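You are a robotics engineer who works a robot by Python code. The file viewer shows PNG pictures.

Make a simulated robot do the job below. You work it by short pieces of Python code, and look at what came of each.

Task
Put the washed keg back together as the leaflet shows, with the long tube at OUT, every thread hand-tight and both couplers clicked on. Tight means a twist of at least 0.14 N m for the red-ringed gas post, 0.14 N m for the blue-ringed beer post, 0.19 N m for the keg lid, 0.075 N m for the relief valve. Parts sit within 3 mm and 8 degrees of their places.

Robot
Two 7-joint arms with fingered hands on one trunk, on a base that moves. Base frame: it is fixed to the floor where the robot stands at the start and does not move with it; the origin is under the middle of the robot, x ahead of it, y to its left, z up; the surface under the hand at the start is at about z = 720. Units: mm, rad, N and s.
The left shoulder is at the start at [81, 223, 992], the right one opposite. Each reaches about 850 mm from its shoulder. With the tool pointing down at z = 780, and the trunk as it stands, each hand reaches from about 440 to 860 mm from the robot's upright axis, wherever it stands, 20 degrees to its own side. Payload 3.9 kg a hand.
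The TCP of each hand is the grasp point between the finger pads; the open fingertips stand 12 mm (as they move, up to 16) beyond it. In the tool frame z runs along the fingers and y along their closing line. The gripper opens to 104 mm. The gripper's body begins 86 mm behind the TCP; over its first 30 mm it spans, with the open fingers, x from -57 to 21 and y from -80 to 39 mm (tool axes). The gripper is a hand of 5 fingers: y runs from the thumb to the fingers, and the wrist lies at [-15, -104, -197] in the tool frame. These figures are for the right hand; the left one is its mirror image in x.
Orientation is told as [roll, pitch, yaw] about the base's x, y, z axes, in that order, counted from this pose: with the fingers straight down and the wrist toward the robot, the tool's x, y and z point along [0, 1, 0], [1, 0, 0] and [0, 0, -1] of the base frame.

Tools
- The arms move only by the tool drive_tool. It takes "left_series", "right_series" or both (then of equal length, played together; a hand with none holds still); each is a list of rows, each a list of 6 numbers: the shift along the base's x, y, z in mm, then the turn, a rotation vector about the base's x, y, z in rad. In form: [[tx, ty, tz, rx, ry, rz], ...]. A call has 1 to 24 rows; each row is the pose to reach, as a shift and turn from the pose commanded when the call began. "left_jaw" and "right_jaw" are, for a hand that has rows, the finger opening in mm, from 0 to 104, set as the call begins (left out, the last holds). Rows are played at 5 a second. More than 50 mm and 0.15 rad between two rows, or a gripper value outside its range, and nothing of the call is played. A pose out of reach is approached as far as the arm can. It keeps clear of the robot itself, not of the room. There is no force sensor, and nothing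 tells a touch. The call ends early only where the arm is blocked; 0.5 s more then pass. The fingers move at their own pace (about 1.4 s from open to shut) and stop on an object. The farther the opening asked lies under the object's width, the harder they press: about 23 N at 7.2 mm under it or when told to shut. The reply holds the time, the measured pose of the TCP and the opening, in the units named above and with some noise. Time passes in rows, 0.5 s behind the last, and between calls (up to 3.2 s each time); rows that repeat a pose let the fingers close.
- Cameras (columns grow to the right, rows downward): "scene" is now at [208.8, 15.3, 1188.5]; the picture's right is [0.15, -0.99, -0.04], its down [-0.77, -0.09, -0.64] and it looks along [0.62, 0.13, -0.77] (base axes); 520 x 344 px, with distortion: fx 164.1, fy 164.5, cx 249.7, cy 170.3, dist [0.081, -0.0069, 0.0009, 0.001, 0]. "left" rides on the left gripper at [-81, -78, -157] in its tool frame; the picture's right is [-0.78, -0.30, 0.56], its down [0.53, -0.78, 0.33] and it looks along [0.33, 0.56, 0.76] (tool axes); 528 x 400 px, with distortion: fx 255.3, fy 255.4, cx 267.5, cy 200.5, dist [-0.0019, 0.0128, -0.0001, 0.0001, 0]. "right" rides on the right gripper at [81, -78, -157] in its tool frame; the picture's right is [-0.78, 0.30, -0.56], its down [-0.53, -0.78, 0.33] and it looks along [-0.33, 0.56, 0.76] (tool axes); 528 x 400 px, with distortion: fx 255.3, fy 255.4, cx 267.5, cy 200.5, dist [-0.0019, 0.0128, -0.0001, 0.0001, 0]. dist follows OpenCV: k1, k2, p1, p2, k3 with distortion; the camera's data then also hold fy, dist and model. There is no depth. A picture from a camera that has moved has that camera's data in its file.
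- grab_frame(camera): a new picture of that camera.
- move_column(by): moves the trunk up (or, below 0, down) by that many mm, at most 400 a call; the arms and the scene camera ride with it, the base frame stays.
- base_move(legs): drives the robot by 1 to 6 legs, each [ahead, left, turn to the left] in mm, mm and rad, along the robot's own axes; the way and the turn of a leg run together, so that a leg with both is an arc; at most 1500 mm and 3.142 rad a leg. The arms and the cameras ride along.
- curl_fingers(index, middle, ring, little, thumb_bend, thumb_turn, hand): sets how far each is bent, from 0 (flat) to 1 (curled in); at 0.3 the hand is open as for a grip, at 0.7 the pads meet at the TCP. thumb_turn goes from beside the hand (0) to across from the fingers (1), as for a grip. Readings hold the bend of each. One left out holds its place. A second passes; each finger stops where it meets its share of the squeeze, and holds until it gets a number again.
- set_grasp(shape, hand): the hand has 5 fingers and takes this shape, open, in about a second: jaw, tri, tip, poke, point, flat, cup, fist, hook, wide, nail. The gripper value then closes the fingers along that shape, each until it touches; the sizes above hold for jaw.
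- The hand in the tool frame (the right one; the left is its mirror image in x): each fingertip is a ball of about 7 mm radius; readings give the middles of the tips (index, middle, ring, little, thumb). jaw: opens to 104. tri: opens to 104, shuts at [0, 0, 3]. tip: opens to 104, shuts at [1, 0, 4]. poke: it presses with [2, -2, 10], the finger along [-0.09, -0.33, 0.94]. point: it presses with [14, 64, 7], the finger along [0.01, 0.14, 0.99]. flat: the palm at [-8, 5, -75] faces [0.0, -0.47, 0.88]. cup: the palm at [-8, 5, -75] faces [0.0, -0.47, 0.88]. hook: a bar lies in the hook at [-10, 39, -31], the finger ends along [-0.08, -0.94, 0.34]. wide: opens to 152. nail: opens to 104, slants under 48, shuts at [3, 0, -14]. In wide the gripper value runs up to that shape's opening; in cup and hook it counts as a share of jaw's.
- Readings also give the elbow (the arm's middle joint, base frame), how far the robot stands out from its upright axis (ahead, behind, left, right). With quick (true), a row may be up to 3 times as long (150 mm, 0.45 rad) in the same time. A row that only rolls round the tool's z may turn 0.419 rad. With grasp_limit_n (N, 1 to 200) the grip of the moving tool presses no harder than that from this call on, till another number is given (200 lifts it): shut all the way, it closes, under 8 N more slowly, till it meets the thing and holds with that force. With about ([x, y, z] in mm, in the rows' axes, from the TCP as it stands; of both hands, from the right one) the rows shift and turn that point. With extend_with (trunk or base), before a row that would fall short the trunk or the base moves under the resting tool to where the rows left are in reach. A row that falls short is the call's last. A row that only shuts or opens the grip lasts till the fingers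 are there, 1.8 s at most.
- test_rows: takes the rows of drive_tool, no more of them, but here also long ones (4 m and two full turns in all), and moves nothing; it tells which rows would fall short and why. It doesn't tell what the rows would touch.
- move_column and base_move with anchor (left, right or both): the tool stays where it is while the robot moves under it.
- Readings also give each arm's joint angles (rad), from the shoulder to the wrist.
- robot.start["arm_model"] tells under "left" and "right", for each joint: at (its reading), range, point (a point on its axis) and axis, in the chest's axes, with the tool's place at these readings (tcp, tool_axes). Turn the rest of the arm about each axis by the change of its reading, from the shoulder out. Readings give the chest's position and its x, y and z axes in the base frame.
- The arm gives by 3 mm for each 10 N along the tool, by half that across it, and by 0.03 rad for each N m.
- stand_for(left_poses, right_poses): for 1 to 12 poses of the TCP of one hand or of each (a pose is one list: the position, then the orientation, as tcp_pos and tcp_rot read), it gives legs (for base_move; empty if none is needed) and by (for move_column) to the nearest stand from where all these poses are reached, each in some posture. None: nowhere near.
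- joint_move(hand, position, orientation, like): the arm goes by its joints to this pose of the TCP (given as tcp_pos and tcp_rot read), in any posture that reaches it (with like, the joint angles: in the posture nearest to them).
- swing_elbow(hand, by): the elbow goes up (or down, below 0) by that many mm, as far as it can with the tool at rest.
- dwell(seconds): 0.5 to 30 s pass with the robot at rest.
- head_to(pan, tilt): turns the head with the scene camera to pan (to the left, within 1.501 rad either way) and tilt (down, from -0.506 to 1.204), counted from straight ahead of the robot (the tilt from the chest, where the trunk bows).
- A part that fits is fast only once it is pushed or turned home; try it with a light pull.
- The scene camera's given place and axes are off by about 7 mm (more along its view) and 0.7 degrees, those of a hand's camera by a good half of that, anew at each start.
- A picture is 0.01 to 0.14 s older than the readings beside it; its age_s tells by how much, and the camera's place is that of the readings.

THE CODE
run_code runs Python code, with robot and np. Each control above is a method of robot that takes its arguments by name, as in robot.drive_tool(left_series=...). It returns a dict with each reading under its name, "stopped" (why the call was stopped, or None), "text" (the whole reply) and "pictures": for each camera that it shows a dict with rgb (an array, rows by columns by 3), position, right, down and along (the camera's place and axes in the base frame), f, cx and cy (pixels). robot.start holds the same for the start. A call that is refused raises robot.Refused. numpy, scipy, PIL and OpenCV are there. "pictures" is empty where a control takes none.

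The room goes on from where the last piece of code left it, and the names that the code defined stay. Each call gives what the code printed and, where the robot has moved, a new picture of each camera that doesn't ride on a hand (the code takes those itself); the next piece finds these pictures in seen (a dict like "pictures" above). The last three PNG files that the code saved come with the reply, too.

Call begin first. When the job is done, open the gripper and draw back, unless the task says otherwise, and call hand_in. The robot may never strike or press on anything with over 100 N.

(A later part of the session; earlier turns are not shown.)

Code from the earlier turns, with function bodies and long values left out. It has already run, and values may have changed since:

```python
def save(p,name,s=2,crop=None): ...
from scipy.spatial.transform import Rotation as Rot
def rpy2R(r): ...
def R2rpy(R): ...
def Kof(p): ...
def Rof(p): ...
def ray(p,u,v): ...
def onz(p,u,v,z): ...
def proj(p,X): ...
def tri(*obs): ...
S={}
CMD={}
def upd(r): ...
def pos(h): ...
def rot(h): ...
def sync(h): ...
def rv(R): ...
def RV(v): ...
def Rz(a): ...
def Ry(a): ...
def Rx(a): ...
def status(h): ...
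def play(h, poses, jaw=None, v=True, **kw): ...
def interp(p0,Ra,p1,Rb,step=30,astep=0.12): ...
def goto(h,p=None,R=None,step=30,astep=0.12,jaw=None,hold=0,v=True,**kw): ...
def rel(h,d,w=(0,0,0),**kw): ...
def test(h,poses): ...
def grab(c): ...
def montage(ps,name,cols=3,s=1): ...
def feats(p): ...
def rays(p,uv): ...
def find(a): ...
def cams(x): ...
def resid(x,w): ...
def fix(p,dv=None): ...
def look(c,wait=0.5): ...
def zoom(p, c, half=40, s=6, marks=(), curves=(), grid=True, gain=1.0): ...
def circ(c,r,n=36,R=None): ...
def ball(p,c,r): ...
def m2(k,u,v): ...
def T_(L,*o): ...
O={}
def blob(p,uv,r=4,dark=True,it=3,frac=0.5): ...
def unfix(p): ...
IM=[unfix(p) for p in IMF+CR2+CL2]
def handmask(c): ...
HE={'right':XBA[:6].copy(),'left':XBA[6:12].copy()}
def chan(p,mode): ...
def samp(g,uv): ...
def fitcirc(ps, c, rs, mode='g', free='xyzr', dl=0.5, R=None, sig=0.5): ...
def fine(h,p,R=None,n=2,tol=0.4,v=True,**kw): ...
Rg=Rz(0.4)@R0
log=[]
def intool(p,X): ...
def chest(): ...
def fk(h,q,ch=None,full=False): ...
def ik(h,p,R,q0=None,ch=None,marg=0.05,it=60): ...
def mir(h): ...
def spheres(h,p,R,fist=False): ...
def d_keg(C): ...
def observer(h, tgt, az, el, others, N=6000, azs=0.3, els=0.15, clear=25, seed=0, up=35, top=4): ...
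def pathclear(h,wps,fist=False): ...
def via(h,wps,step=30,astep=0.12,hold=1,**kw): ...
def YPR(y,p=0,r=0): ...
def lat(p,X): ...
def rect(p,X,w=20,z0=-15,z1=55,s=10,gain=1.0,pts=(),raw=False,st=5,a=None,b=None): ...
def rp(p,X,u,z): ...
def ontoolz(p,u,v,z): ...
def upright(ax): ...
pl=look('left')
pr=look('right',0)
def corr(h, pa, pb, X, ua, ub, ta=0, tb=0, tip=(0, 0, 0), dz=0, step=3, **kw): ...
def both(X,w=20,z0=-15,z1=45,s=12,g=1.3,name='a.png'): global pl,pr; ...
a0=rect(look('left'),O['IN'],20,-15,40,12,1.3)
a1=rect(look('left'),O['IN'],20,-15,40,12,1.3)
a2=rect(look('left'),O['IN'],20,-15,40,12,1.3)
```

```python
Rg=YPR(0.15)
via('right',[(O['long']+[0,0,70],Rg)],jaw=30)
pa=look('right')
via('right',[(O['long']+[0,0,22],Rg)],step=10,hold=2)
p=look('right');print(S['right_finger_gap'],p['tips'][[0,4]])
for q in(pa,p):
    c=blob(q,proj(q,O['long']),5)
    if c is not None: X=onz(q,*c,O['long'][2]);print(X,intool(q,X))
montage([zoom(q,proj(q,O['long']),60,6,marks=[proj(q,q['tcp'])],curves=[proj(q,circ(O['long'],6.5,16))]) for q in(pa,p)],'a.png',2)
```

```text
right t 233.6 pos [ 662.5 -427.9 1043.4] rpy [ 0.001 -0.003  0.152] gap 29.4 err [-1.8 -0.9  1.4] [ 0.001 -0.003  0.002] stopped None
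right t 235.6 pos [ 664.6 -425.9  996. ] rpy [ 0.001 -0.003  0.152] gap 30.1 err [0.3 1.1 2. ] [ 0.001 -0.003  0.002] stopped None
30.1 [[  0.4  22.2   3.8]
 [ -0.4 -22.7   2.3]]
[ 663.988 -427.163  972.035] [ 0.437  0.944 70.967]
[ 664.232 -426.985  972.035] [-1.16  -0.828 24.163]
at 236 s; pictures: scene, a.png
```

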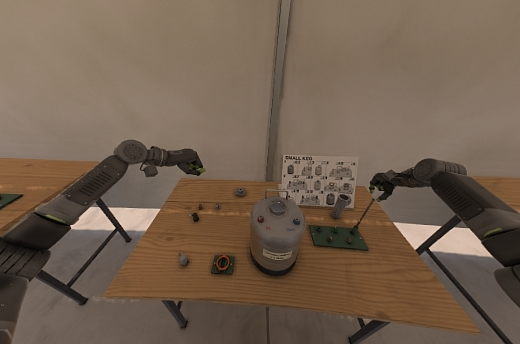

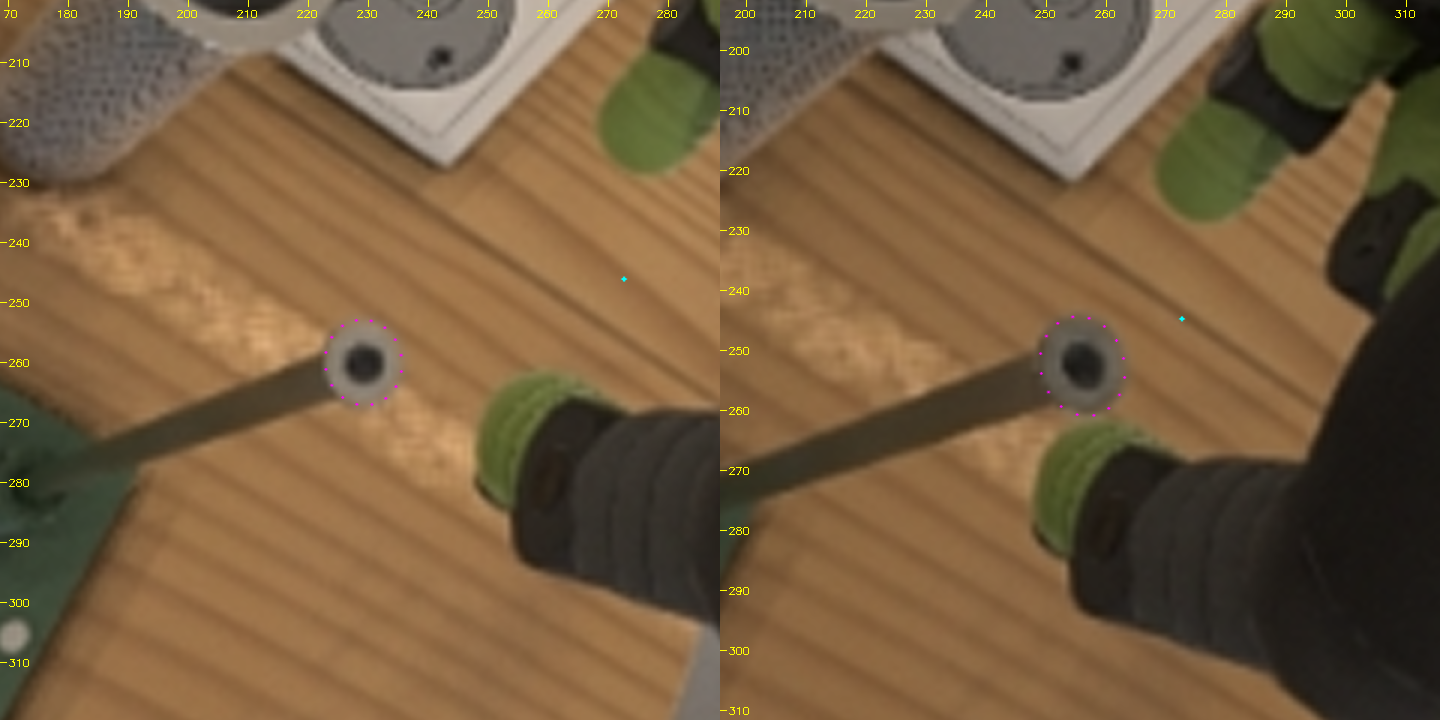

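```python
TC={}
for h in('right','left'):
    I=[i for i,q in enumerate(IM) if q['cam']==h and 'tips' in q]
    t=np.array([IM[i]['R'].T@(IM[i]['position']-IM[i]['tcp']) for i in I]);Rs=Rot.from_matrix([IM[i]['R'].T@Rof(IM[i]) for i in I])
    print(h,t.mean(0),t.std(0),(Rs*Rs.mean().inv()).as_rotvec().std(0)*1e3)
    he=HE[h];Rm=Rs.mean().as_matrix();TC[h]=(t.mean(0)+Rm@he[:3],Rm@RV(he[3:]*1e-3))
def look(c,wait=0.5):
    if wait: upd(robot.dwell(seconds=wait))
    p=grab(c); p['joints']=S.get(c+'_joint angles'); p['tips']=np.array(S.get(c+'_fingertips',[]),float)
    p=fix(p)
    if c in TC:
        p['tcp_read']=p['tcp'];p['R']=Rof(p)@TC[c][1].T;p['tcp']=p['position']-p['R']@TC[c][0]
    return p
for i in range(3):
    p=look('right');c=blob(p,proj(p,O['long']),5);X=onz(p,*c,O['long'][2]);print(p['tcp'],p['tcp_read'],X,intool(p,X))
```

```text
right [  81.411  -77.743 -156.302] [0.443 1.166 0.592] [1.566 1.403 1.974]
left [ -81.318  -78.618 -157.282] [0.68  0.999 0.887] [1.577 1.282 1.342]
[ 665.292 -424.854  996.817] [ 664.8 -425.7  996.4] [ 664.335 -427.042  972.035] [-2.001 -1.332 24.78 ]
[ 665.27  -424.972  996.812] [ 664.7 -425.8  996.3] [ 664.37  -427.035  972.035] [-1.885 -1.255 24.776]
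[ 665.151 -424.98   996.705] [ 664.7 -425.8  996.3] [ 664.104 -427.032  972.035] [-1.853 -1.396 24.668]
at 238 s; pictures: scene
```

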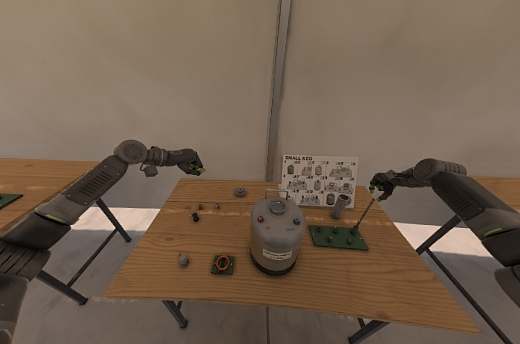

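```python
t=[];Rs=[]
for q in IM+[unfix(z) for z in log[::3]]:
    if 'tcp' not in q: continue
    m=mir(q['cam']);t.append(m*(q['R'].T@(q['position']-q['tcp'])));M=q['R'].T@Rof(q)
    if q['cam']=='left': M=np.diag(m)@M@np.diag([-1,1,1])
    Rs.append(M)
t=np.array(t);Rs=Rot.from_matrix(Rs);print(len(t),t.mean(0),t.std(0),Rs.mean().as_matrix().T,(Rs*Rs.mean().inv()).as_rotvec().std(0)*1e3)
for h in('right','left'):
    he=HE[h];Rm=Rs.mean().as_matrix()
    if h=='left':Rm=np.diag([-1,1,1])@Rm@np.diag([-1,1,1])
    TC[h]=(t.mean(0)*mir(h)+Rm@he[:3],Rm@RV(he[3:]*1e-3))
p=look('right');c=blob(p,proj(p,O['long']),5);X=onz(p,*c,O['long'][2]);e=intool(p,X);print(e)
d=p['R']@(e-[0.2,-0.3,-7]);print(d)
via('right',[(CMD['right'][0]+[d[0],d[1],-3],Rg),(CMD['right'][0]+d,Rg)],step=8)
p=look('right');c=blob(p,proj(p,O['long']),5);X=onz(p,*c,O['long'][2]);print(X,intool(p,X))
montage([zoom(p,proj(p,p['tcp']),45,7,marks=[proj(p,p['tcp'])],curves=[ball(p,p['tcp']+p['R']@t_,7) for t_ in([0,22,4],[0,-22.6,3.3])])],'a.png',1)
```

```text
45 [  81.385  -77.799 -156.93 ] [0.892 1.087 0.933] [[-0.776  0.296 -0.557]
 [-0.535 -0.777  0.333]
 [-0.334  0.556  0.761]] [1.324 1.263 1.724]
[-1.972 -1.376 23.973]
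[ -0.679  -2.303 -30.975]
right t 239.4 pos [ 665.1 -429.9  964.4] rpy [-0.001 -0.003  0.152] gap 30.1 err [ 1.5 -0.6  1.3] [-0.001 -0.003  0.002] stopped None
[ 665.232 -426.941  972.035] [ 0.378 -0.524 -7.03 ]
at 240 s; pictures: scene, a.png
```

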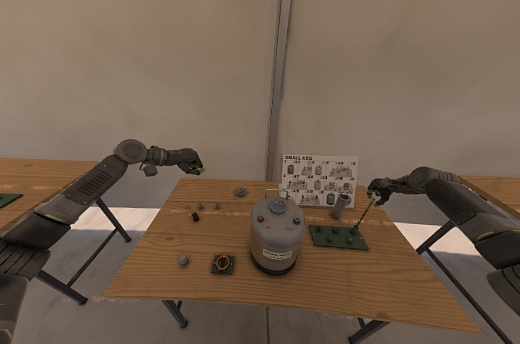

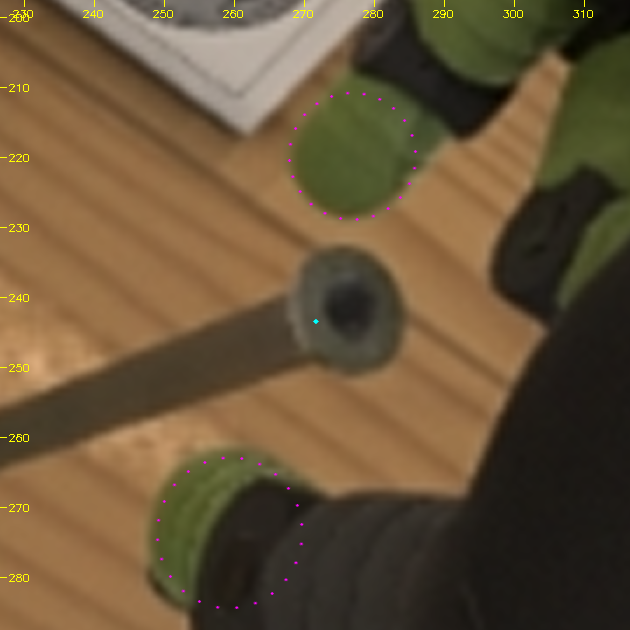

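```python
rel('right',[0,0,0],jaw=0,hold=4,grasp_limit_n=8)
p0=look('right');print(p0['tips'][[0,4]])
rel('right',[0,0,20],step=5,hold=1)
p1=look('right');print(p1['tips'][[0,4]])
montage([zoom(q,(235,255),75,5,marks=[proj(q,q['tcp'])],gain=1.3) for q in(p0,p1)],'a.png',2)
```

```text
right t 242.7 pos [ 664.6 -428.   964.4] rpy [-0.001 -0.003  0.152] gap 4.3 err [1.  1.3 1.3] [-0.001 -0.003  0.002] stopped None
[[  2.    6.2   3.6]
 [  0.7 -11.    2.8]]
right t 244.4 pos [ 663.2 -430.   984.7] rpy [-0.001 -0.003  0.152] gap 3.0 err [-0.4 -0.7  1.6] [-0.001 -0.003  0.002] stopped None
[[  2.    6.2   3.6]
 [  0.7 -11.    2.8]]
at 245 s; pictures: scene, a.png
```

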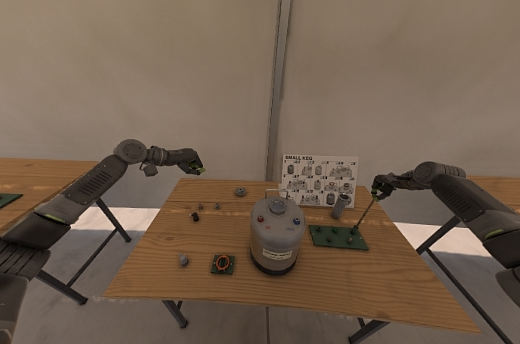

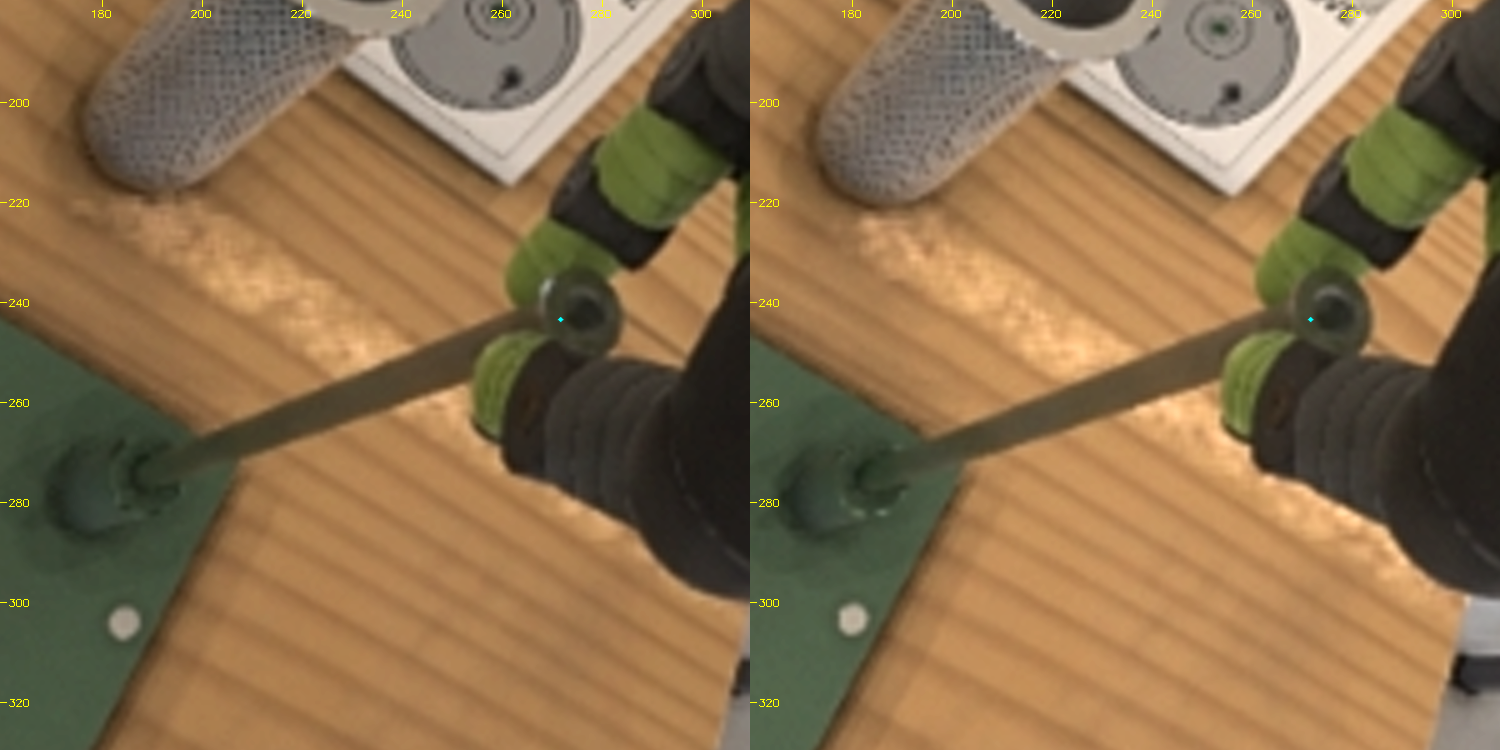

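```python
rel('right',[0,0,65],step=6,hold=1)
p1=look('right');print(p1['tips'][[0,4]])
montage([zoom(p1,(235,255),75,5,marks=[proj(p1,p1['tcp']),proj(p1,p1['tcp']+p1['R']@[0,0,235])],gain=1.3)],'a.png',1)
Rg2=YPR(0.5)
test('right',[(np.array([520,-300,1255]),YPR(0.3)),(O['OUT']+[0,0,265],Rg2),(O['OUT']+[0,0,20],Rg2)])
ob=observer('left',O['OUT'],1.45,0.3,[(O['OUT']+[0,0,z],Rg2) for z in(15,60,120,240)],N=60000,clear=40,top=6,up=50)
```

```text
right t 247.4 pos [ 664.4 -429.8 1048.7] rpy [-0.001 -0.003  0.152] gap 3.0 err [ 0.8 -0.5  0.6] [-0.001 -0.003  0.002] stopped None
[[  2.    6.2   3.6]
 [  0.  -10.2   3.5]]
every row is in reach
right fingertips at the last pose, as now bent (base frame): [[493.0, -99.0, 1007.0], [490.0, -114.0, 1070.0], [496.0, -129.0, 1077.0], [500.0, -140.0, 1081.0], [479.0, -109.0, 1008.0]]
[ 577.  -22. 1075.] [-1.33 -0.96  0.06] d 252 az 1.75 el 0.44 clear 41 elbow [ 249.  301. 1045.]
[ 577.  -25. 1103.] [-1.63 -1.16  0.2 ] d 261 az 1.62 el 0.38 clear 51 elbow [ 271.  266. 1061.]
[ 623.    9. 1067.] [-1.57 -0.63  0.48] d 262 az 1.61 el 0.44 clear 50 elbow [ 274.  319. 1085.]
[ 552.  -36. 1106.] [-1.53 -1.25 -0.2 ] d 270 az 1.54 el 0.36 clear 43 elbow [ 301.  230. 1103.]
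[ 537.  -31. 1112.] [-1.58 -1.24 -0.03] d 270 az 1.68 el 0.38 clear 40 elbow [ 266.  264. 1055.]
[ 606.   25. 1068.] [-1.68 -0.48  0.76] d 263 az 1.72 el 0.36 clear 48 elbow [ 251.  356. 1076.]
at 248 s; pictures: scene, a.png
```

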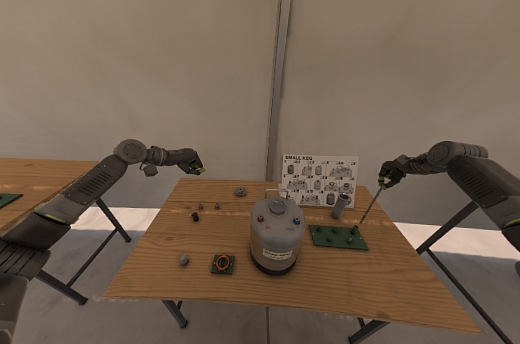

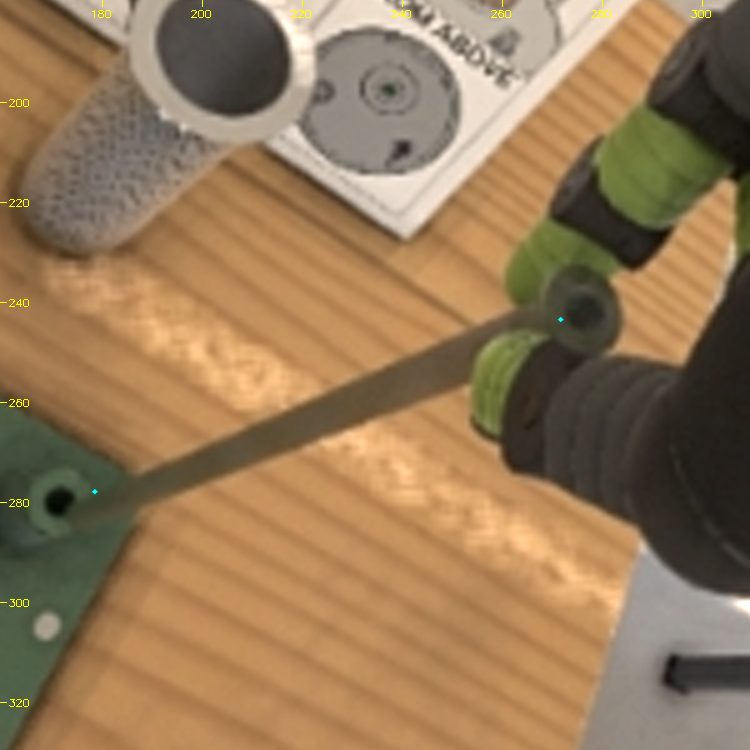

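```python
via('right',[([560,-330,1180],YPR(0.25)),([520,-290,1265],YPR(0.35))],step=15)
OBS_OUT=(np.array([623,9,1070.]),YPR(-1.57,-0.63,0.48))
w=[([620,120,1100],YPR(-1.4,-0.6,0.3)),OBS_OUT]
if pathclear('left',w,True)>30: via('left',w)
w=[(O['OUT']+[0,0,270],Rg2)]
if pathclear('right',w)>20: via('right',w,step=15)
both(O['OUT'],30,-15,90,8,name='b.png')
montage([pl,pr],'a.png',2,1.5)
print(lat(pl,O['OUT']),lat(pr,O['OUT']))
```

```text
right t 252.9 pos [ 519.6 -291.1 1266.5] rpy [ 0.    -0.003  0.35 ] gap 2.8 err [-0.4 -1.1  1.5] [ 0.001 -0.003  0.   ] stopped None
clear keg 53 other 295
left t 255.6 pos [ 622.     7.7 1067.7] rpy [ 0.475 -0.628 -1.561] gap 95.6 err [-1.  -1.3 -2.3] [0.002 0.004 0.006] stopped None
clear keg 252 other 156
right t 258.6 pos [ 488.8 -104.1 1260.3] rpy [ 0.001 -0.002  0.498] gap 3.2 err [ 0.8  0.  -0.4] [ 0.002 -0.001 -0.002] stopped None
[-0.999 -0.042  0.   ] [-0.293 -0.956  0.   ]
at 259 s; pictures: scene, b.png, a.png
```

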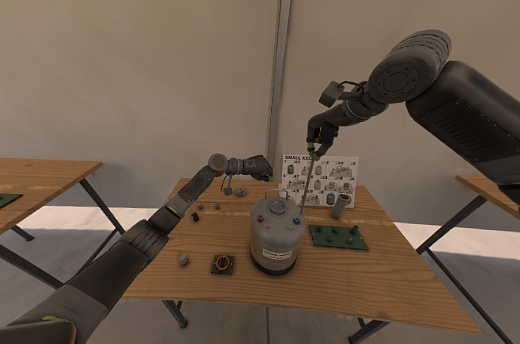

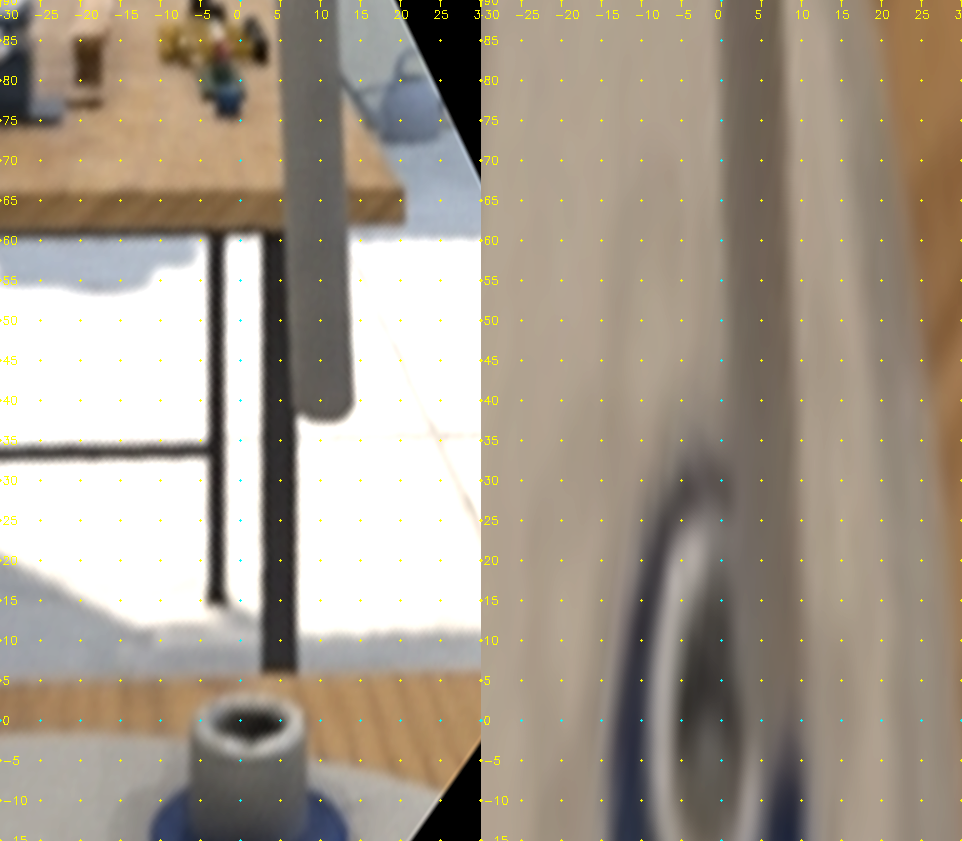

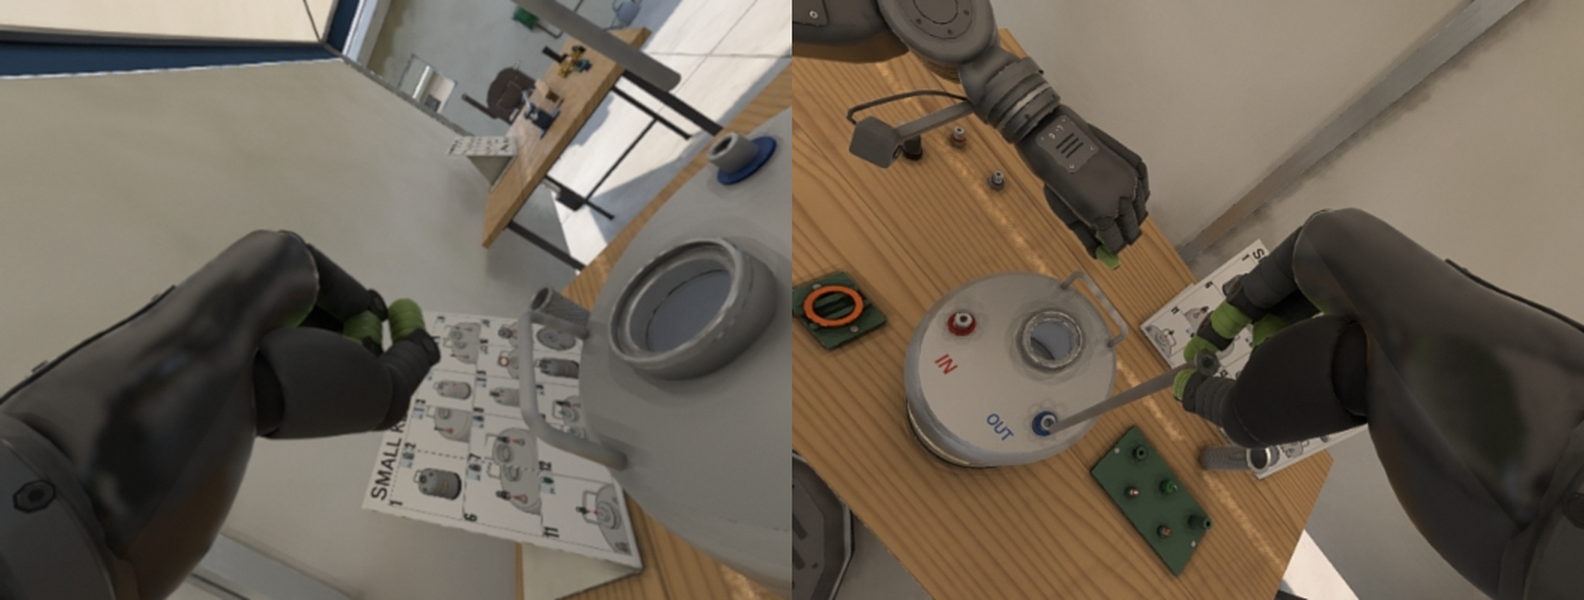

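```python
X=O['OUT']
A=np.array([lat(pl,X)[:2],lat(pr,X)[:2]]);B=X+np.r_[np.linalg.solve(A,[10.6,5.6]),38.5];Bt=intool(pr,B);print(B,Bt)
Ft=ontoolz(pr,276,241.7,-7);ax=pr['R']@(Ft-Bt);ax/=ax[2];print(Ft,A@ax[:2])
corr('right',pl,pr,X,9.5,7.0,-0.039,(A@ax[:2])[1],Bt,dz=-27,step=5)
pl=look('left');pr=look('right',0)
montage([rect(pl,X,20,-15,60,10,1.2),rect(pr,X,20,-30,120,10,1.2,b=[0,0,1])[::2],zoom(pr,proj(pr,X),20,14,marks=[proj(pr,X)])],'a.png',3)
```

```text
[ 477.484 -106.754 1029.155] [  2.852 -13.608 231.899]
[ 0.887 -0.789 -7.   ] [-0.05 -0.03]
shift [9.319 4.465] turn [ 0.019 -0.038  0.   ]
right t 261.9 pos [ 487.  -106.7 1236.3] rpy [ 0.003 -0.044  0.499] gap 3.2 err [-1.4 -2.6  2.3] [ 0.005  0.001 -0.001] stopped None
at 262 s; pictures: scene, a.png
```

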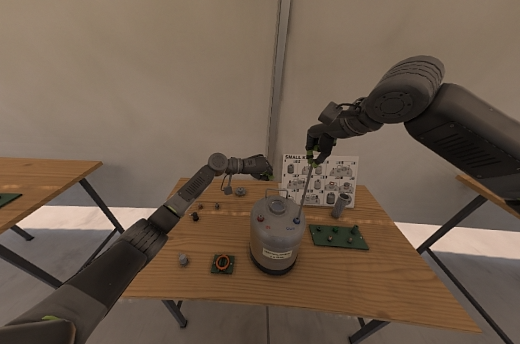

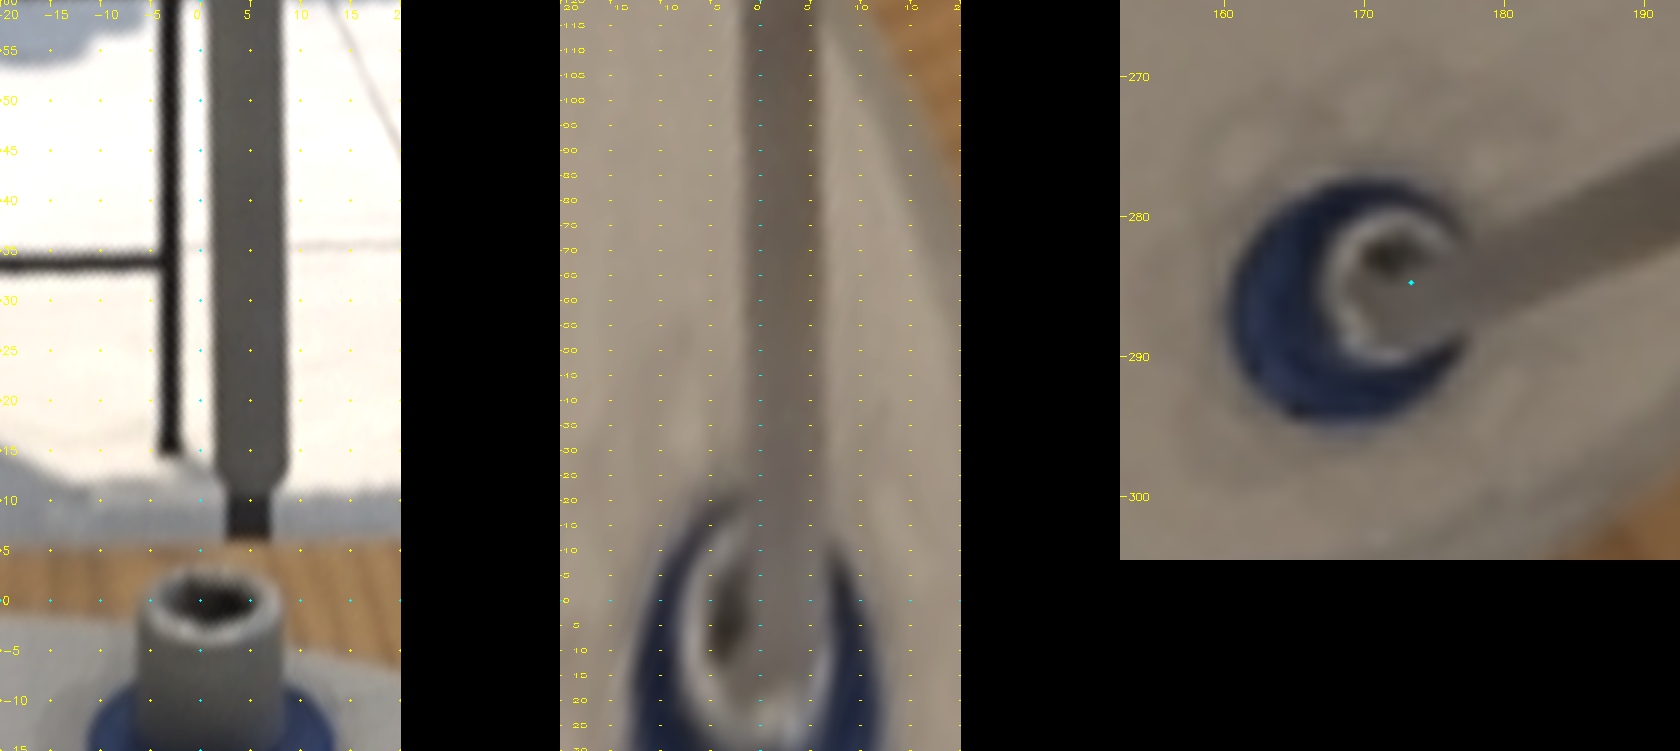

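```python
corr('right',pl,pr,X,4.1,3.0,0,0,Bt,dz=-6,step=2)
def longview():
    global pl,pr
    pl=look('left');pr=look('right',0)
    montage([rect(pl,X,15,-15,30,16,1.2),rect(pr,X,15,-30,60,16,1.2)[::2],zoom(pr,proj(pr,X),18,14,marks=[proj(pr,X)])],'a.png',3)
longview()
```

```text
shift [4.015 2.107] turn [-0.  0.  0.]
right t 264.0 pos [ 492.  -103.5 1229.3] rpy [ 0.003 -0.044  0.499] gap 3.1 err [-0.4 -1.5  1.3] [ 0.005  0.001 -0.001] stopped None
at 265 s; pictures: scene, a.png
```

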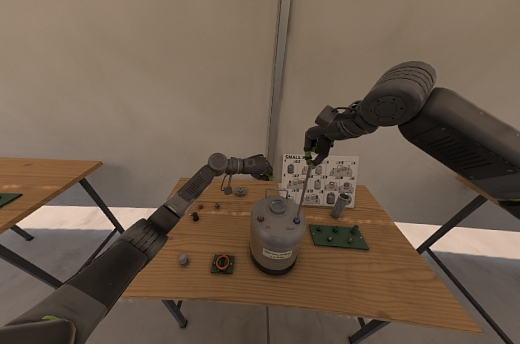

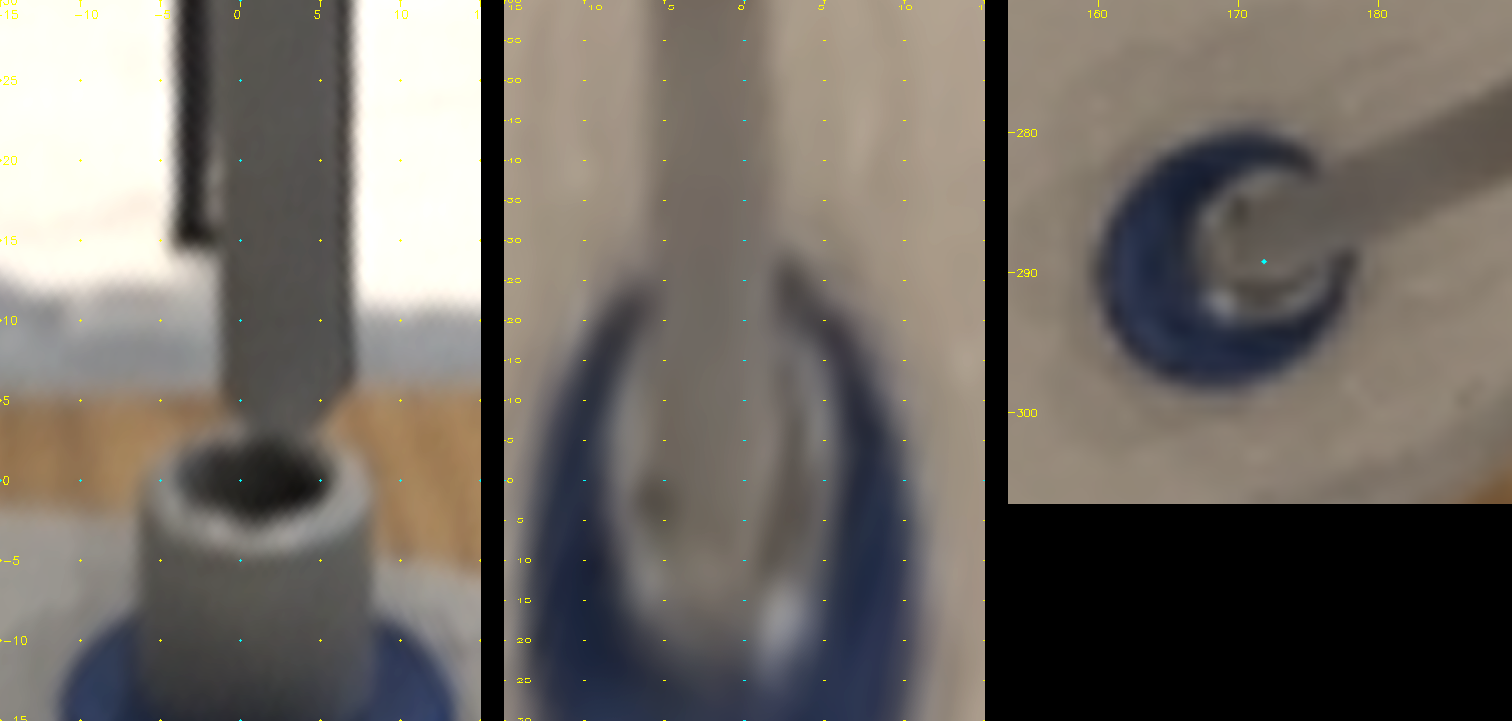

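```python
corr('right',pl,pr,X,2.0,-0.6,0,0,Bt,dz=-2,step=2)
longview()
```

```text
shift [ 2.053 -1.223] turn [-0.  0.  0.]
right t 265.5 pos [ 494.4 -102.  1227. ] rpy [ 0.003 -0.044  0.499] gap 3.8 err [-0.1  1.2  1. ] [ 0.005  0.001 -0.001] stopped None
at 266 s; pictures: scene, a.png
```

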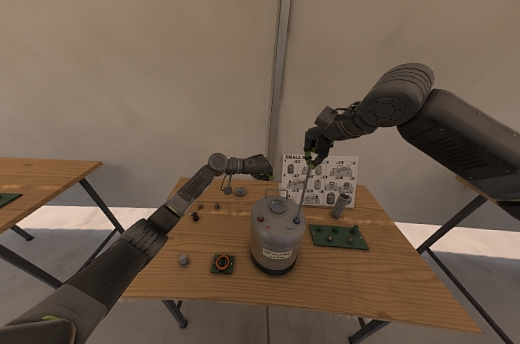

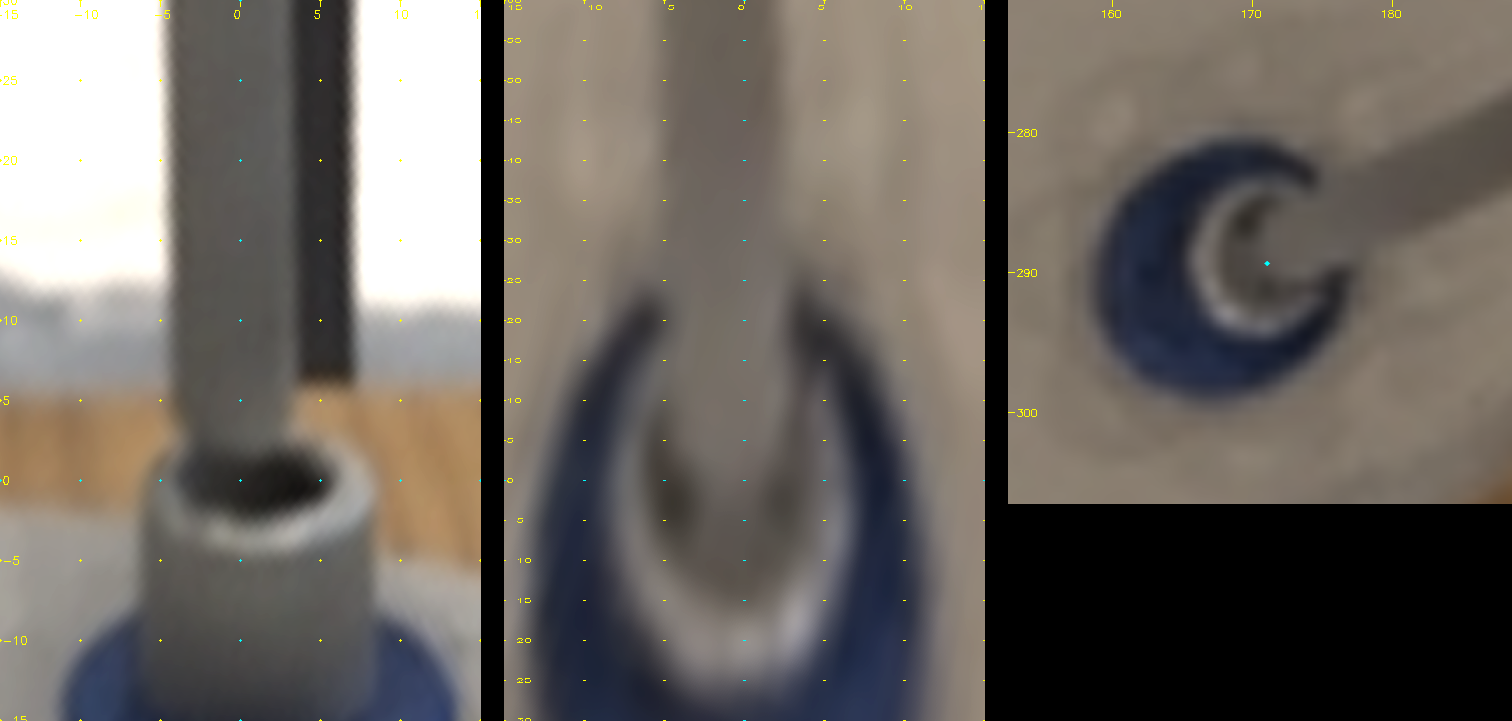

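```python
ims=[rect(look('left',0.5+0.13*i),X,10,-8,15,16,1.2) for i in range(4)]
corr('right',pl,pr,X,-1.1,-0.2,0,0,Bt,dz=-0.5,step=2)
ims+=[rect(look('left',0.5+0.13*i),X,10,-8,15,16,1.2) for i in range(4)]
montage(ims,'b.png',4);longview()
```

```text
shift [-1.106  0.114] turn [-0.  0.  0.]
right t 269.5 pos [ 493.  -103.2 1227.5] rpy [ 0.003 -0.044  0.499] gap 3.5 err [-0.4 -0.1  2. ] [ 0.005  0.001 -0.001] stopped None
at 273 s; pictures: scene, b.png, a.png
```

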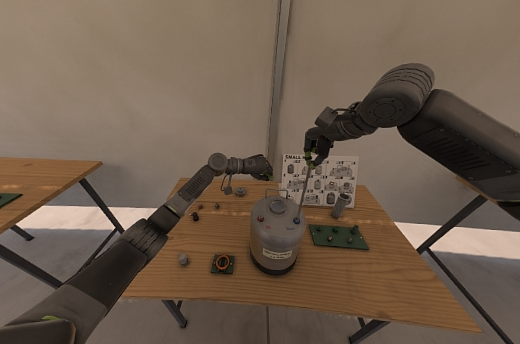

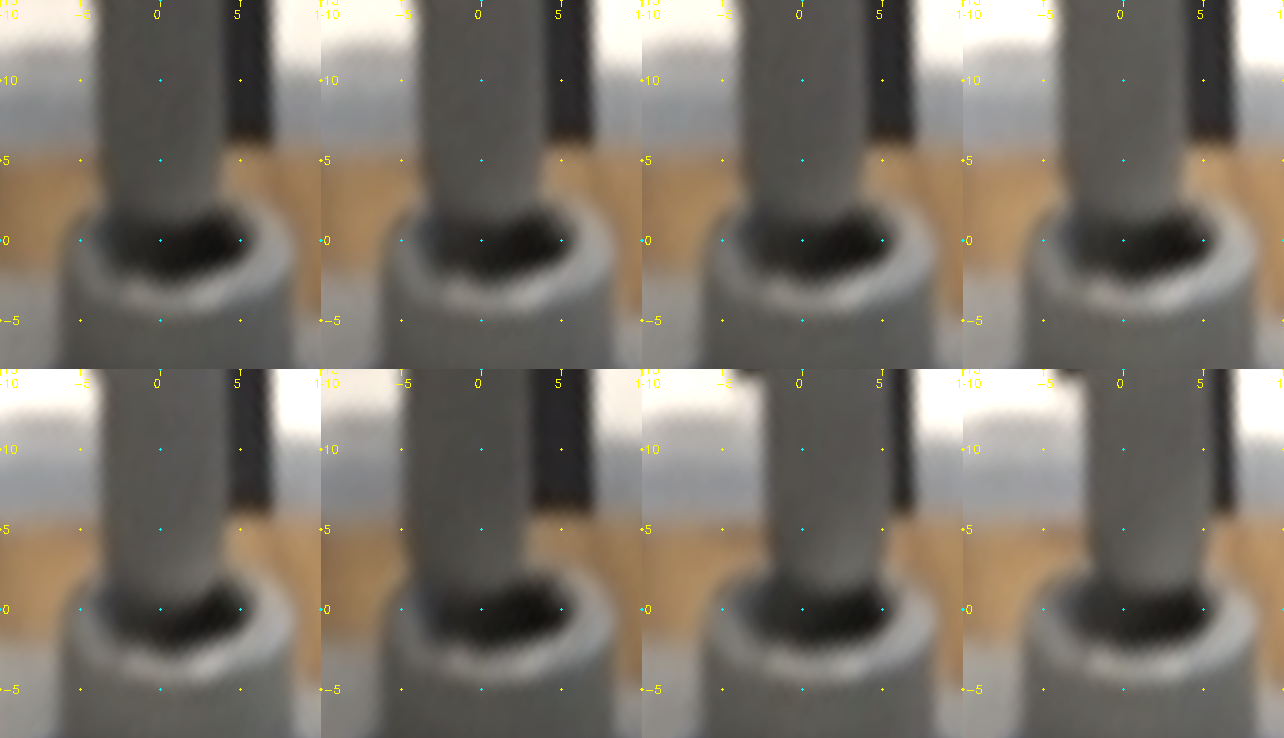

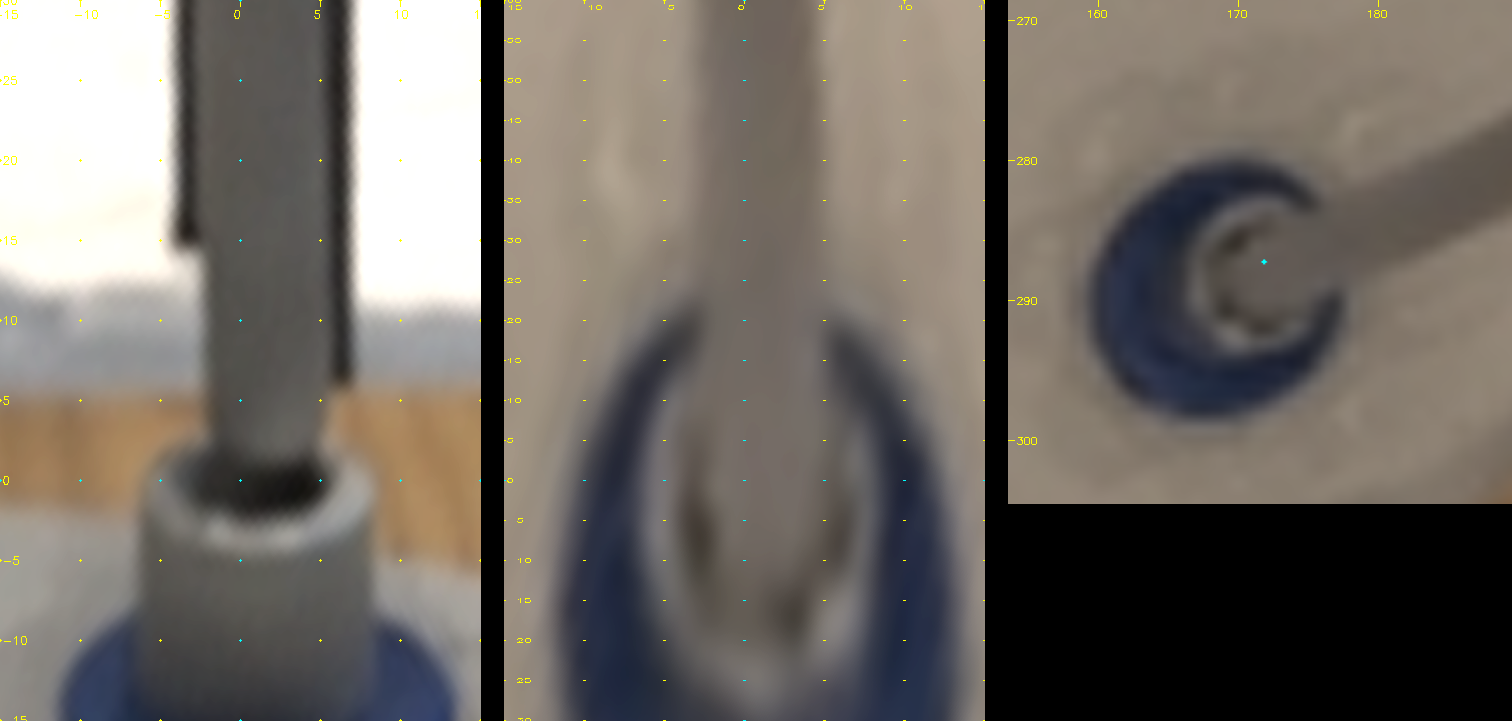

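```python
rel('right',[0,0,-7],step=2,hold=1)
longview();print(pr['tips'][[0,4]])
montage([zoom(q,(235,255),75,5,gain=1.3) for q in(p1,pr)],'b.png',2)
```

```text
right t 273.9 pos [ 494.4 -103.6 1219.4] rpy [ 0.003 -0.044  0.499] gap 4.1 err [ 1.  -0.5  0.9] [ 0.005  0.001 -0.001] stopped None
[[ 2.   6.2  3.6]
 [ 1.9 -9.6  2.8]]
at 274 s; pictures: scene, a.png, b.png
```

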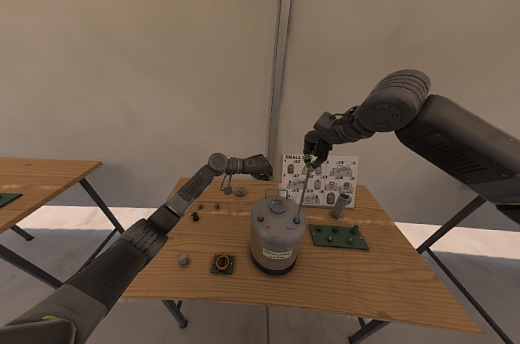

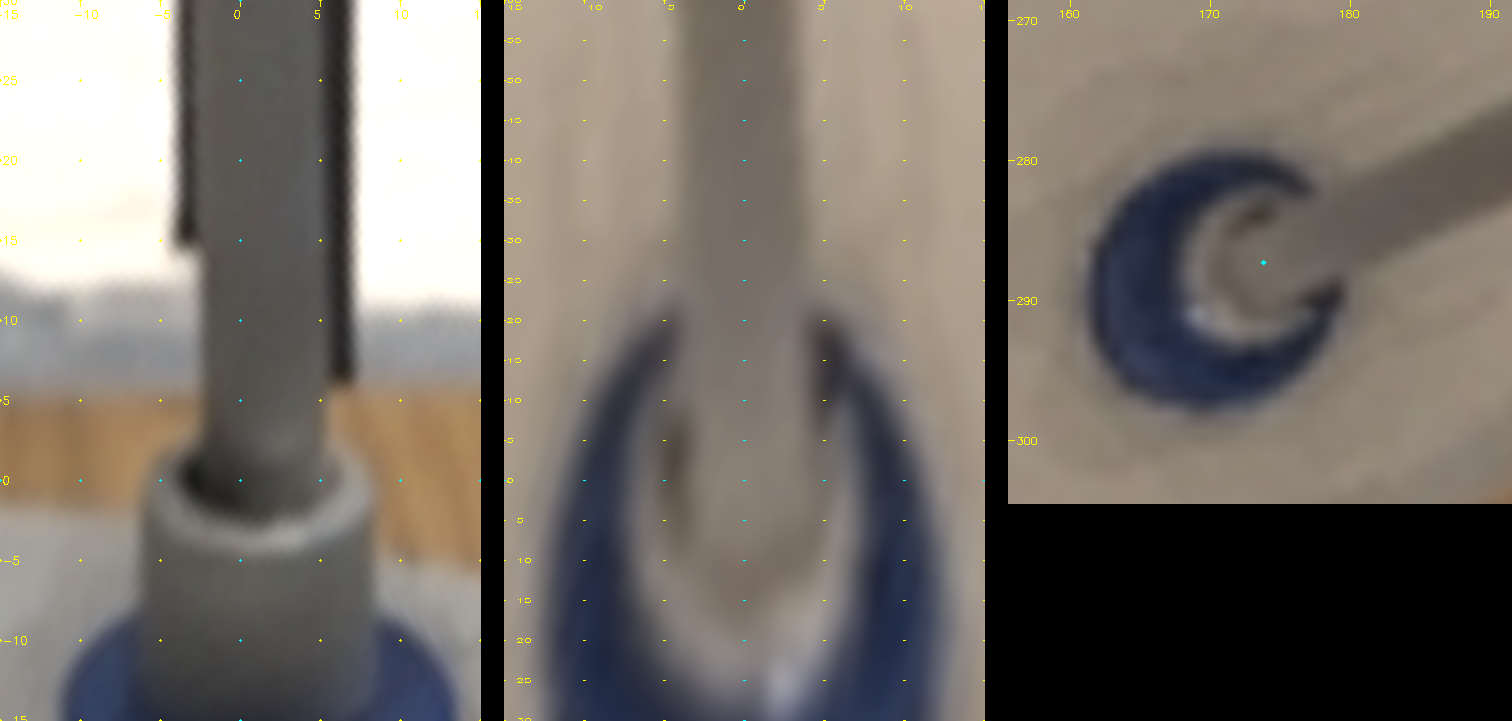

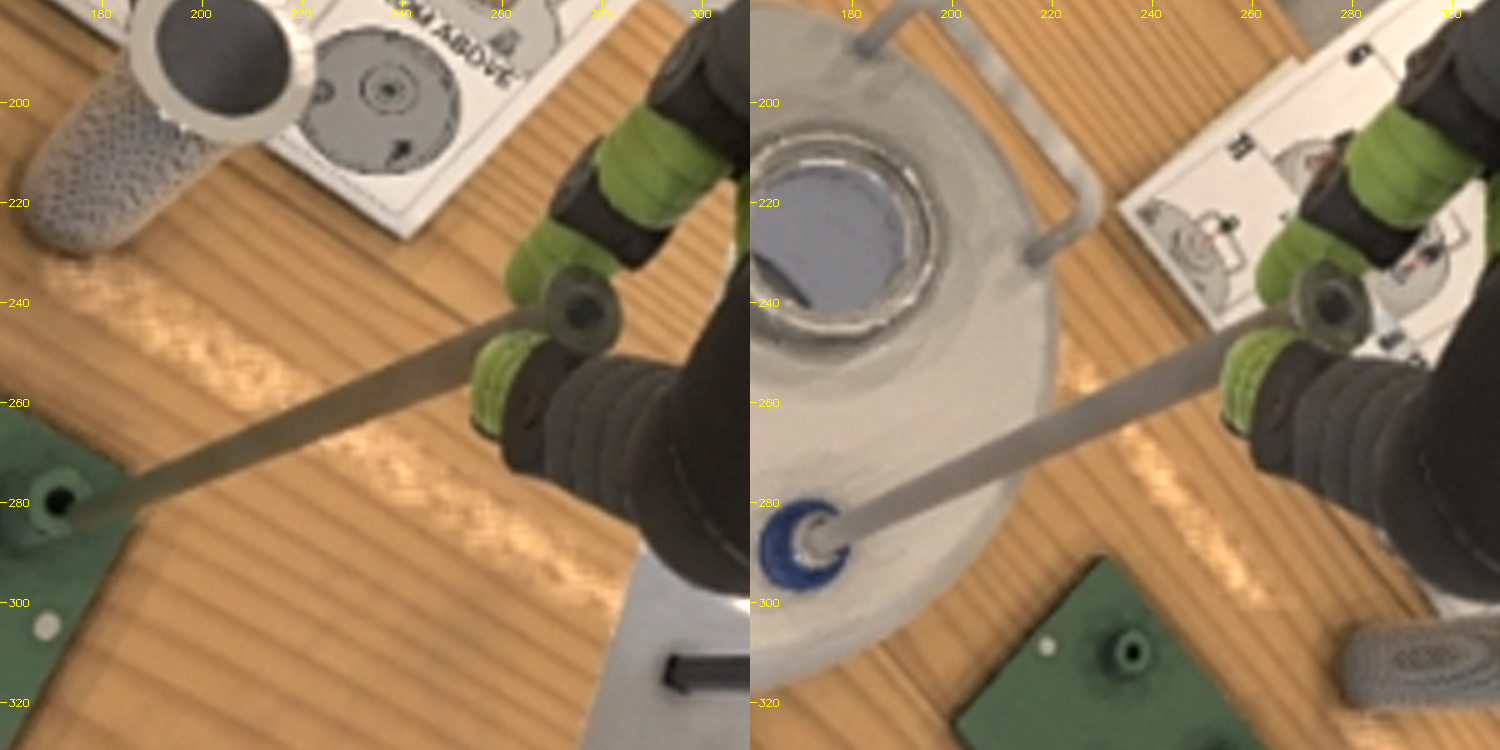

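```python
Rn=Ry(-0.012)@CMD['right'][1]
via('right',[([489.7,-103.9,1180],Rn)],step=4)
pa=look('right')
via('right',[([489.7,-103.9,1080],Rn)],step=8)
both(X,20,-15,100,7,name='a.png')
montage([zoom(q,(235,255),75,5,gain=1.3) for q in(pa,pr)],'b.png',2)
```

```text
right t 276.7 pos [ 489.4 -104.4 1181.9] rpy [-0.004 -0.057  0.497] gap 3.6 err [-0.3 -0.5  1.9] [ 0.005 -0.002 -0.003] stopped None
right t 280.2 pos [ 489.7 -102.  1079. ] rpy [-0.002 -0.058  0.499] gap 3.6 err [ 0.   1.9 -1. ] [ 0.007 -0.002 -0.001] stopped None
at 281 s; pictures: scene, a.png, b.png
```

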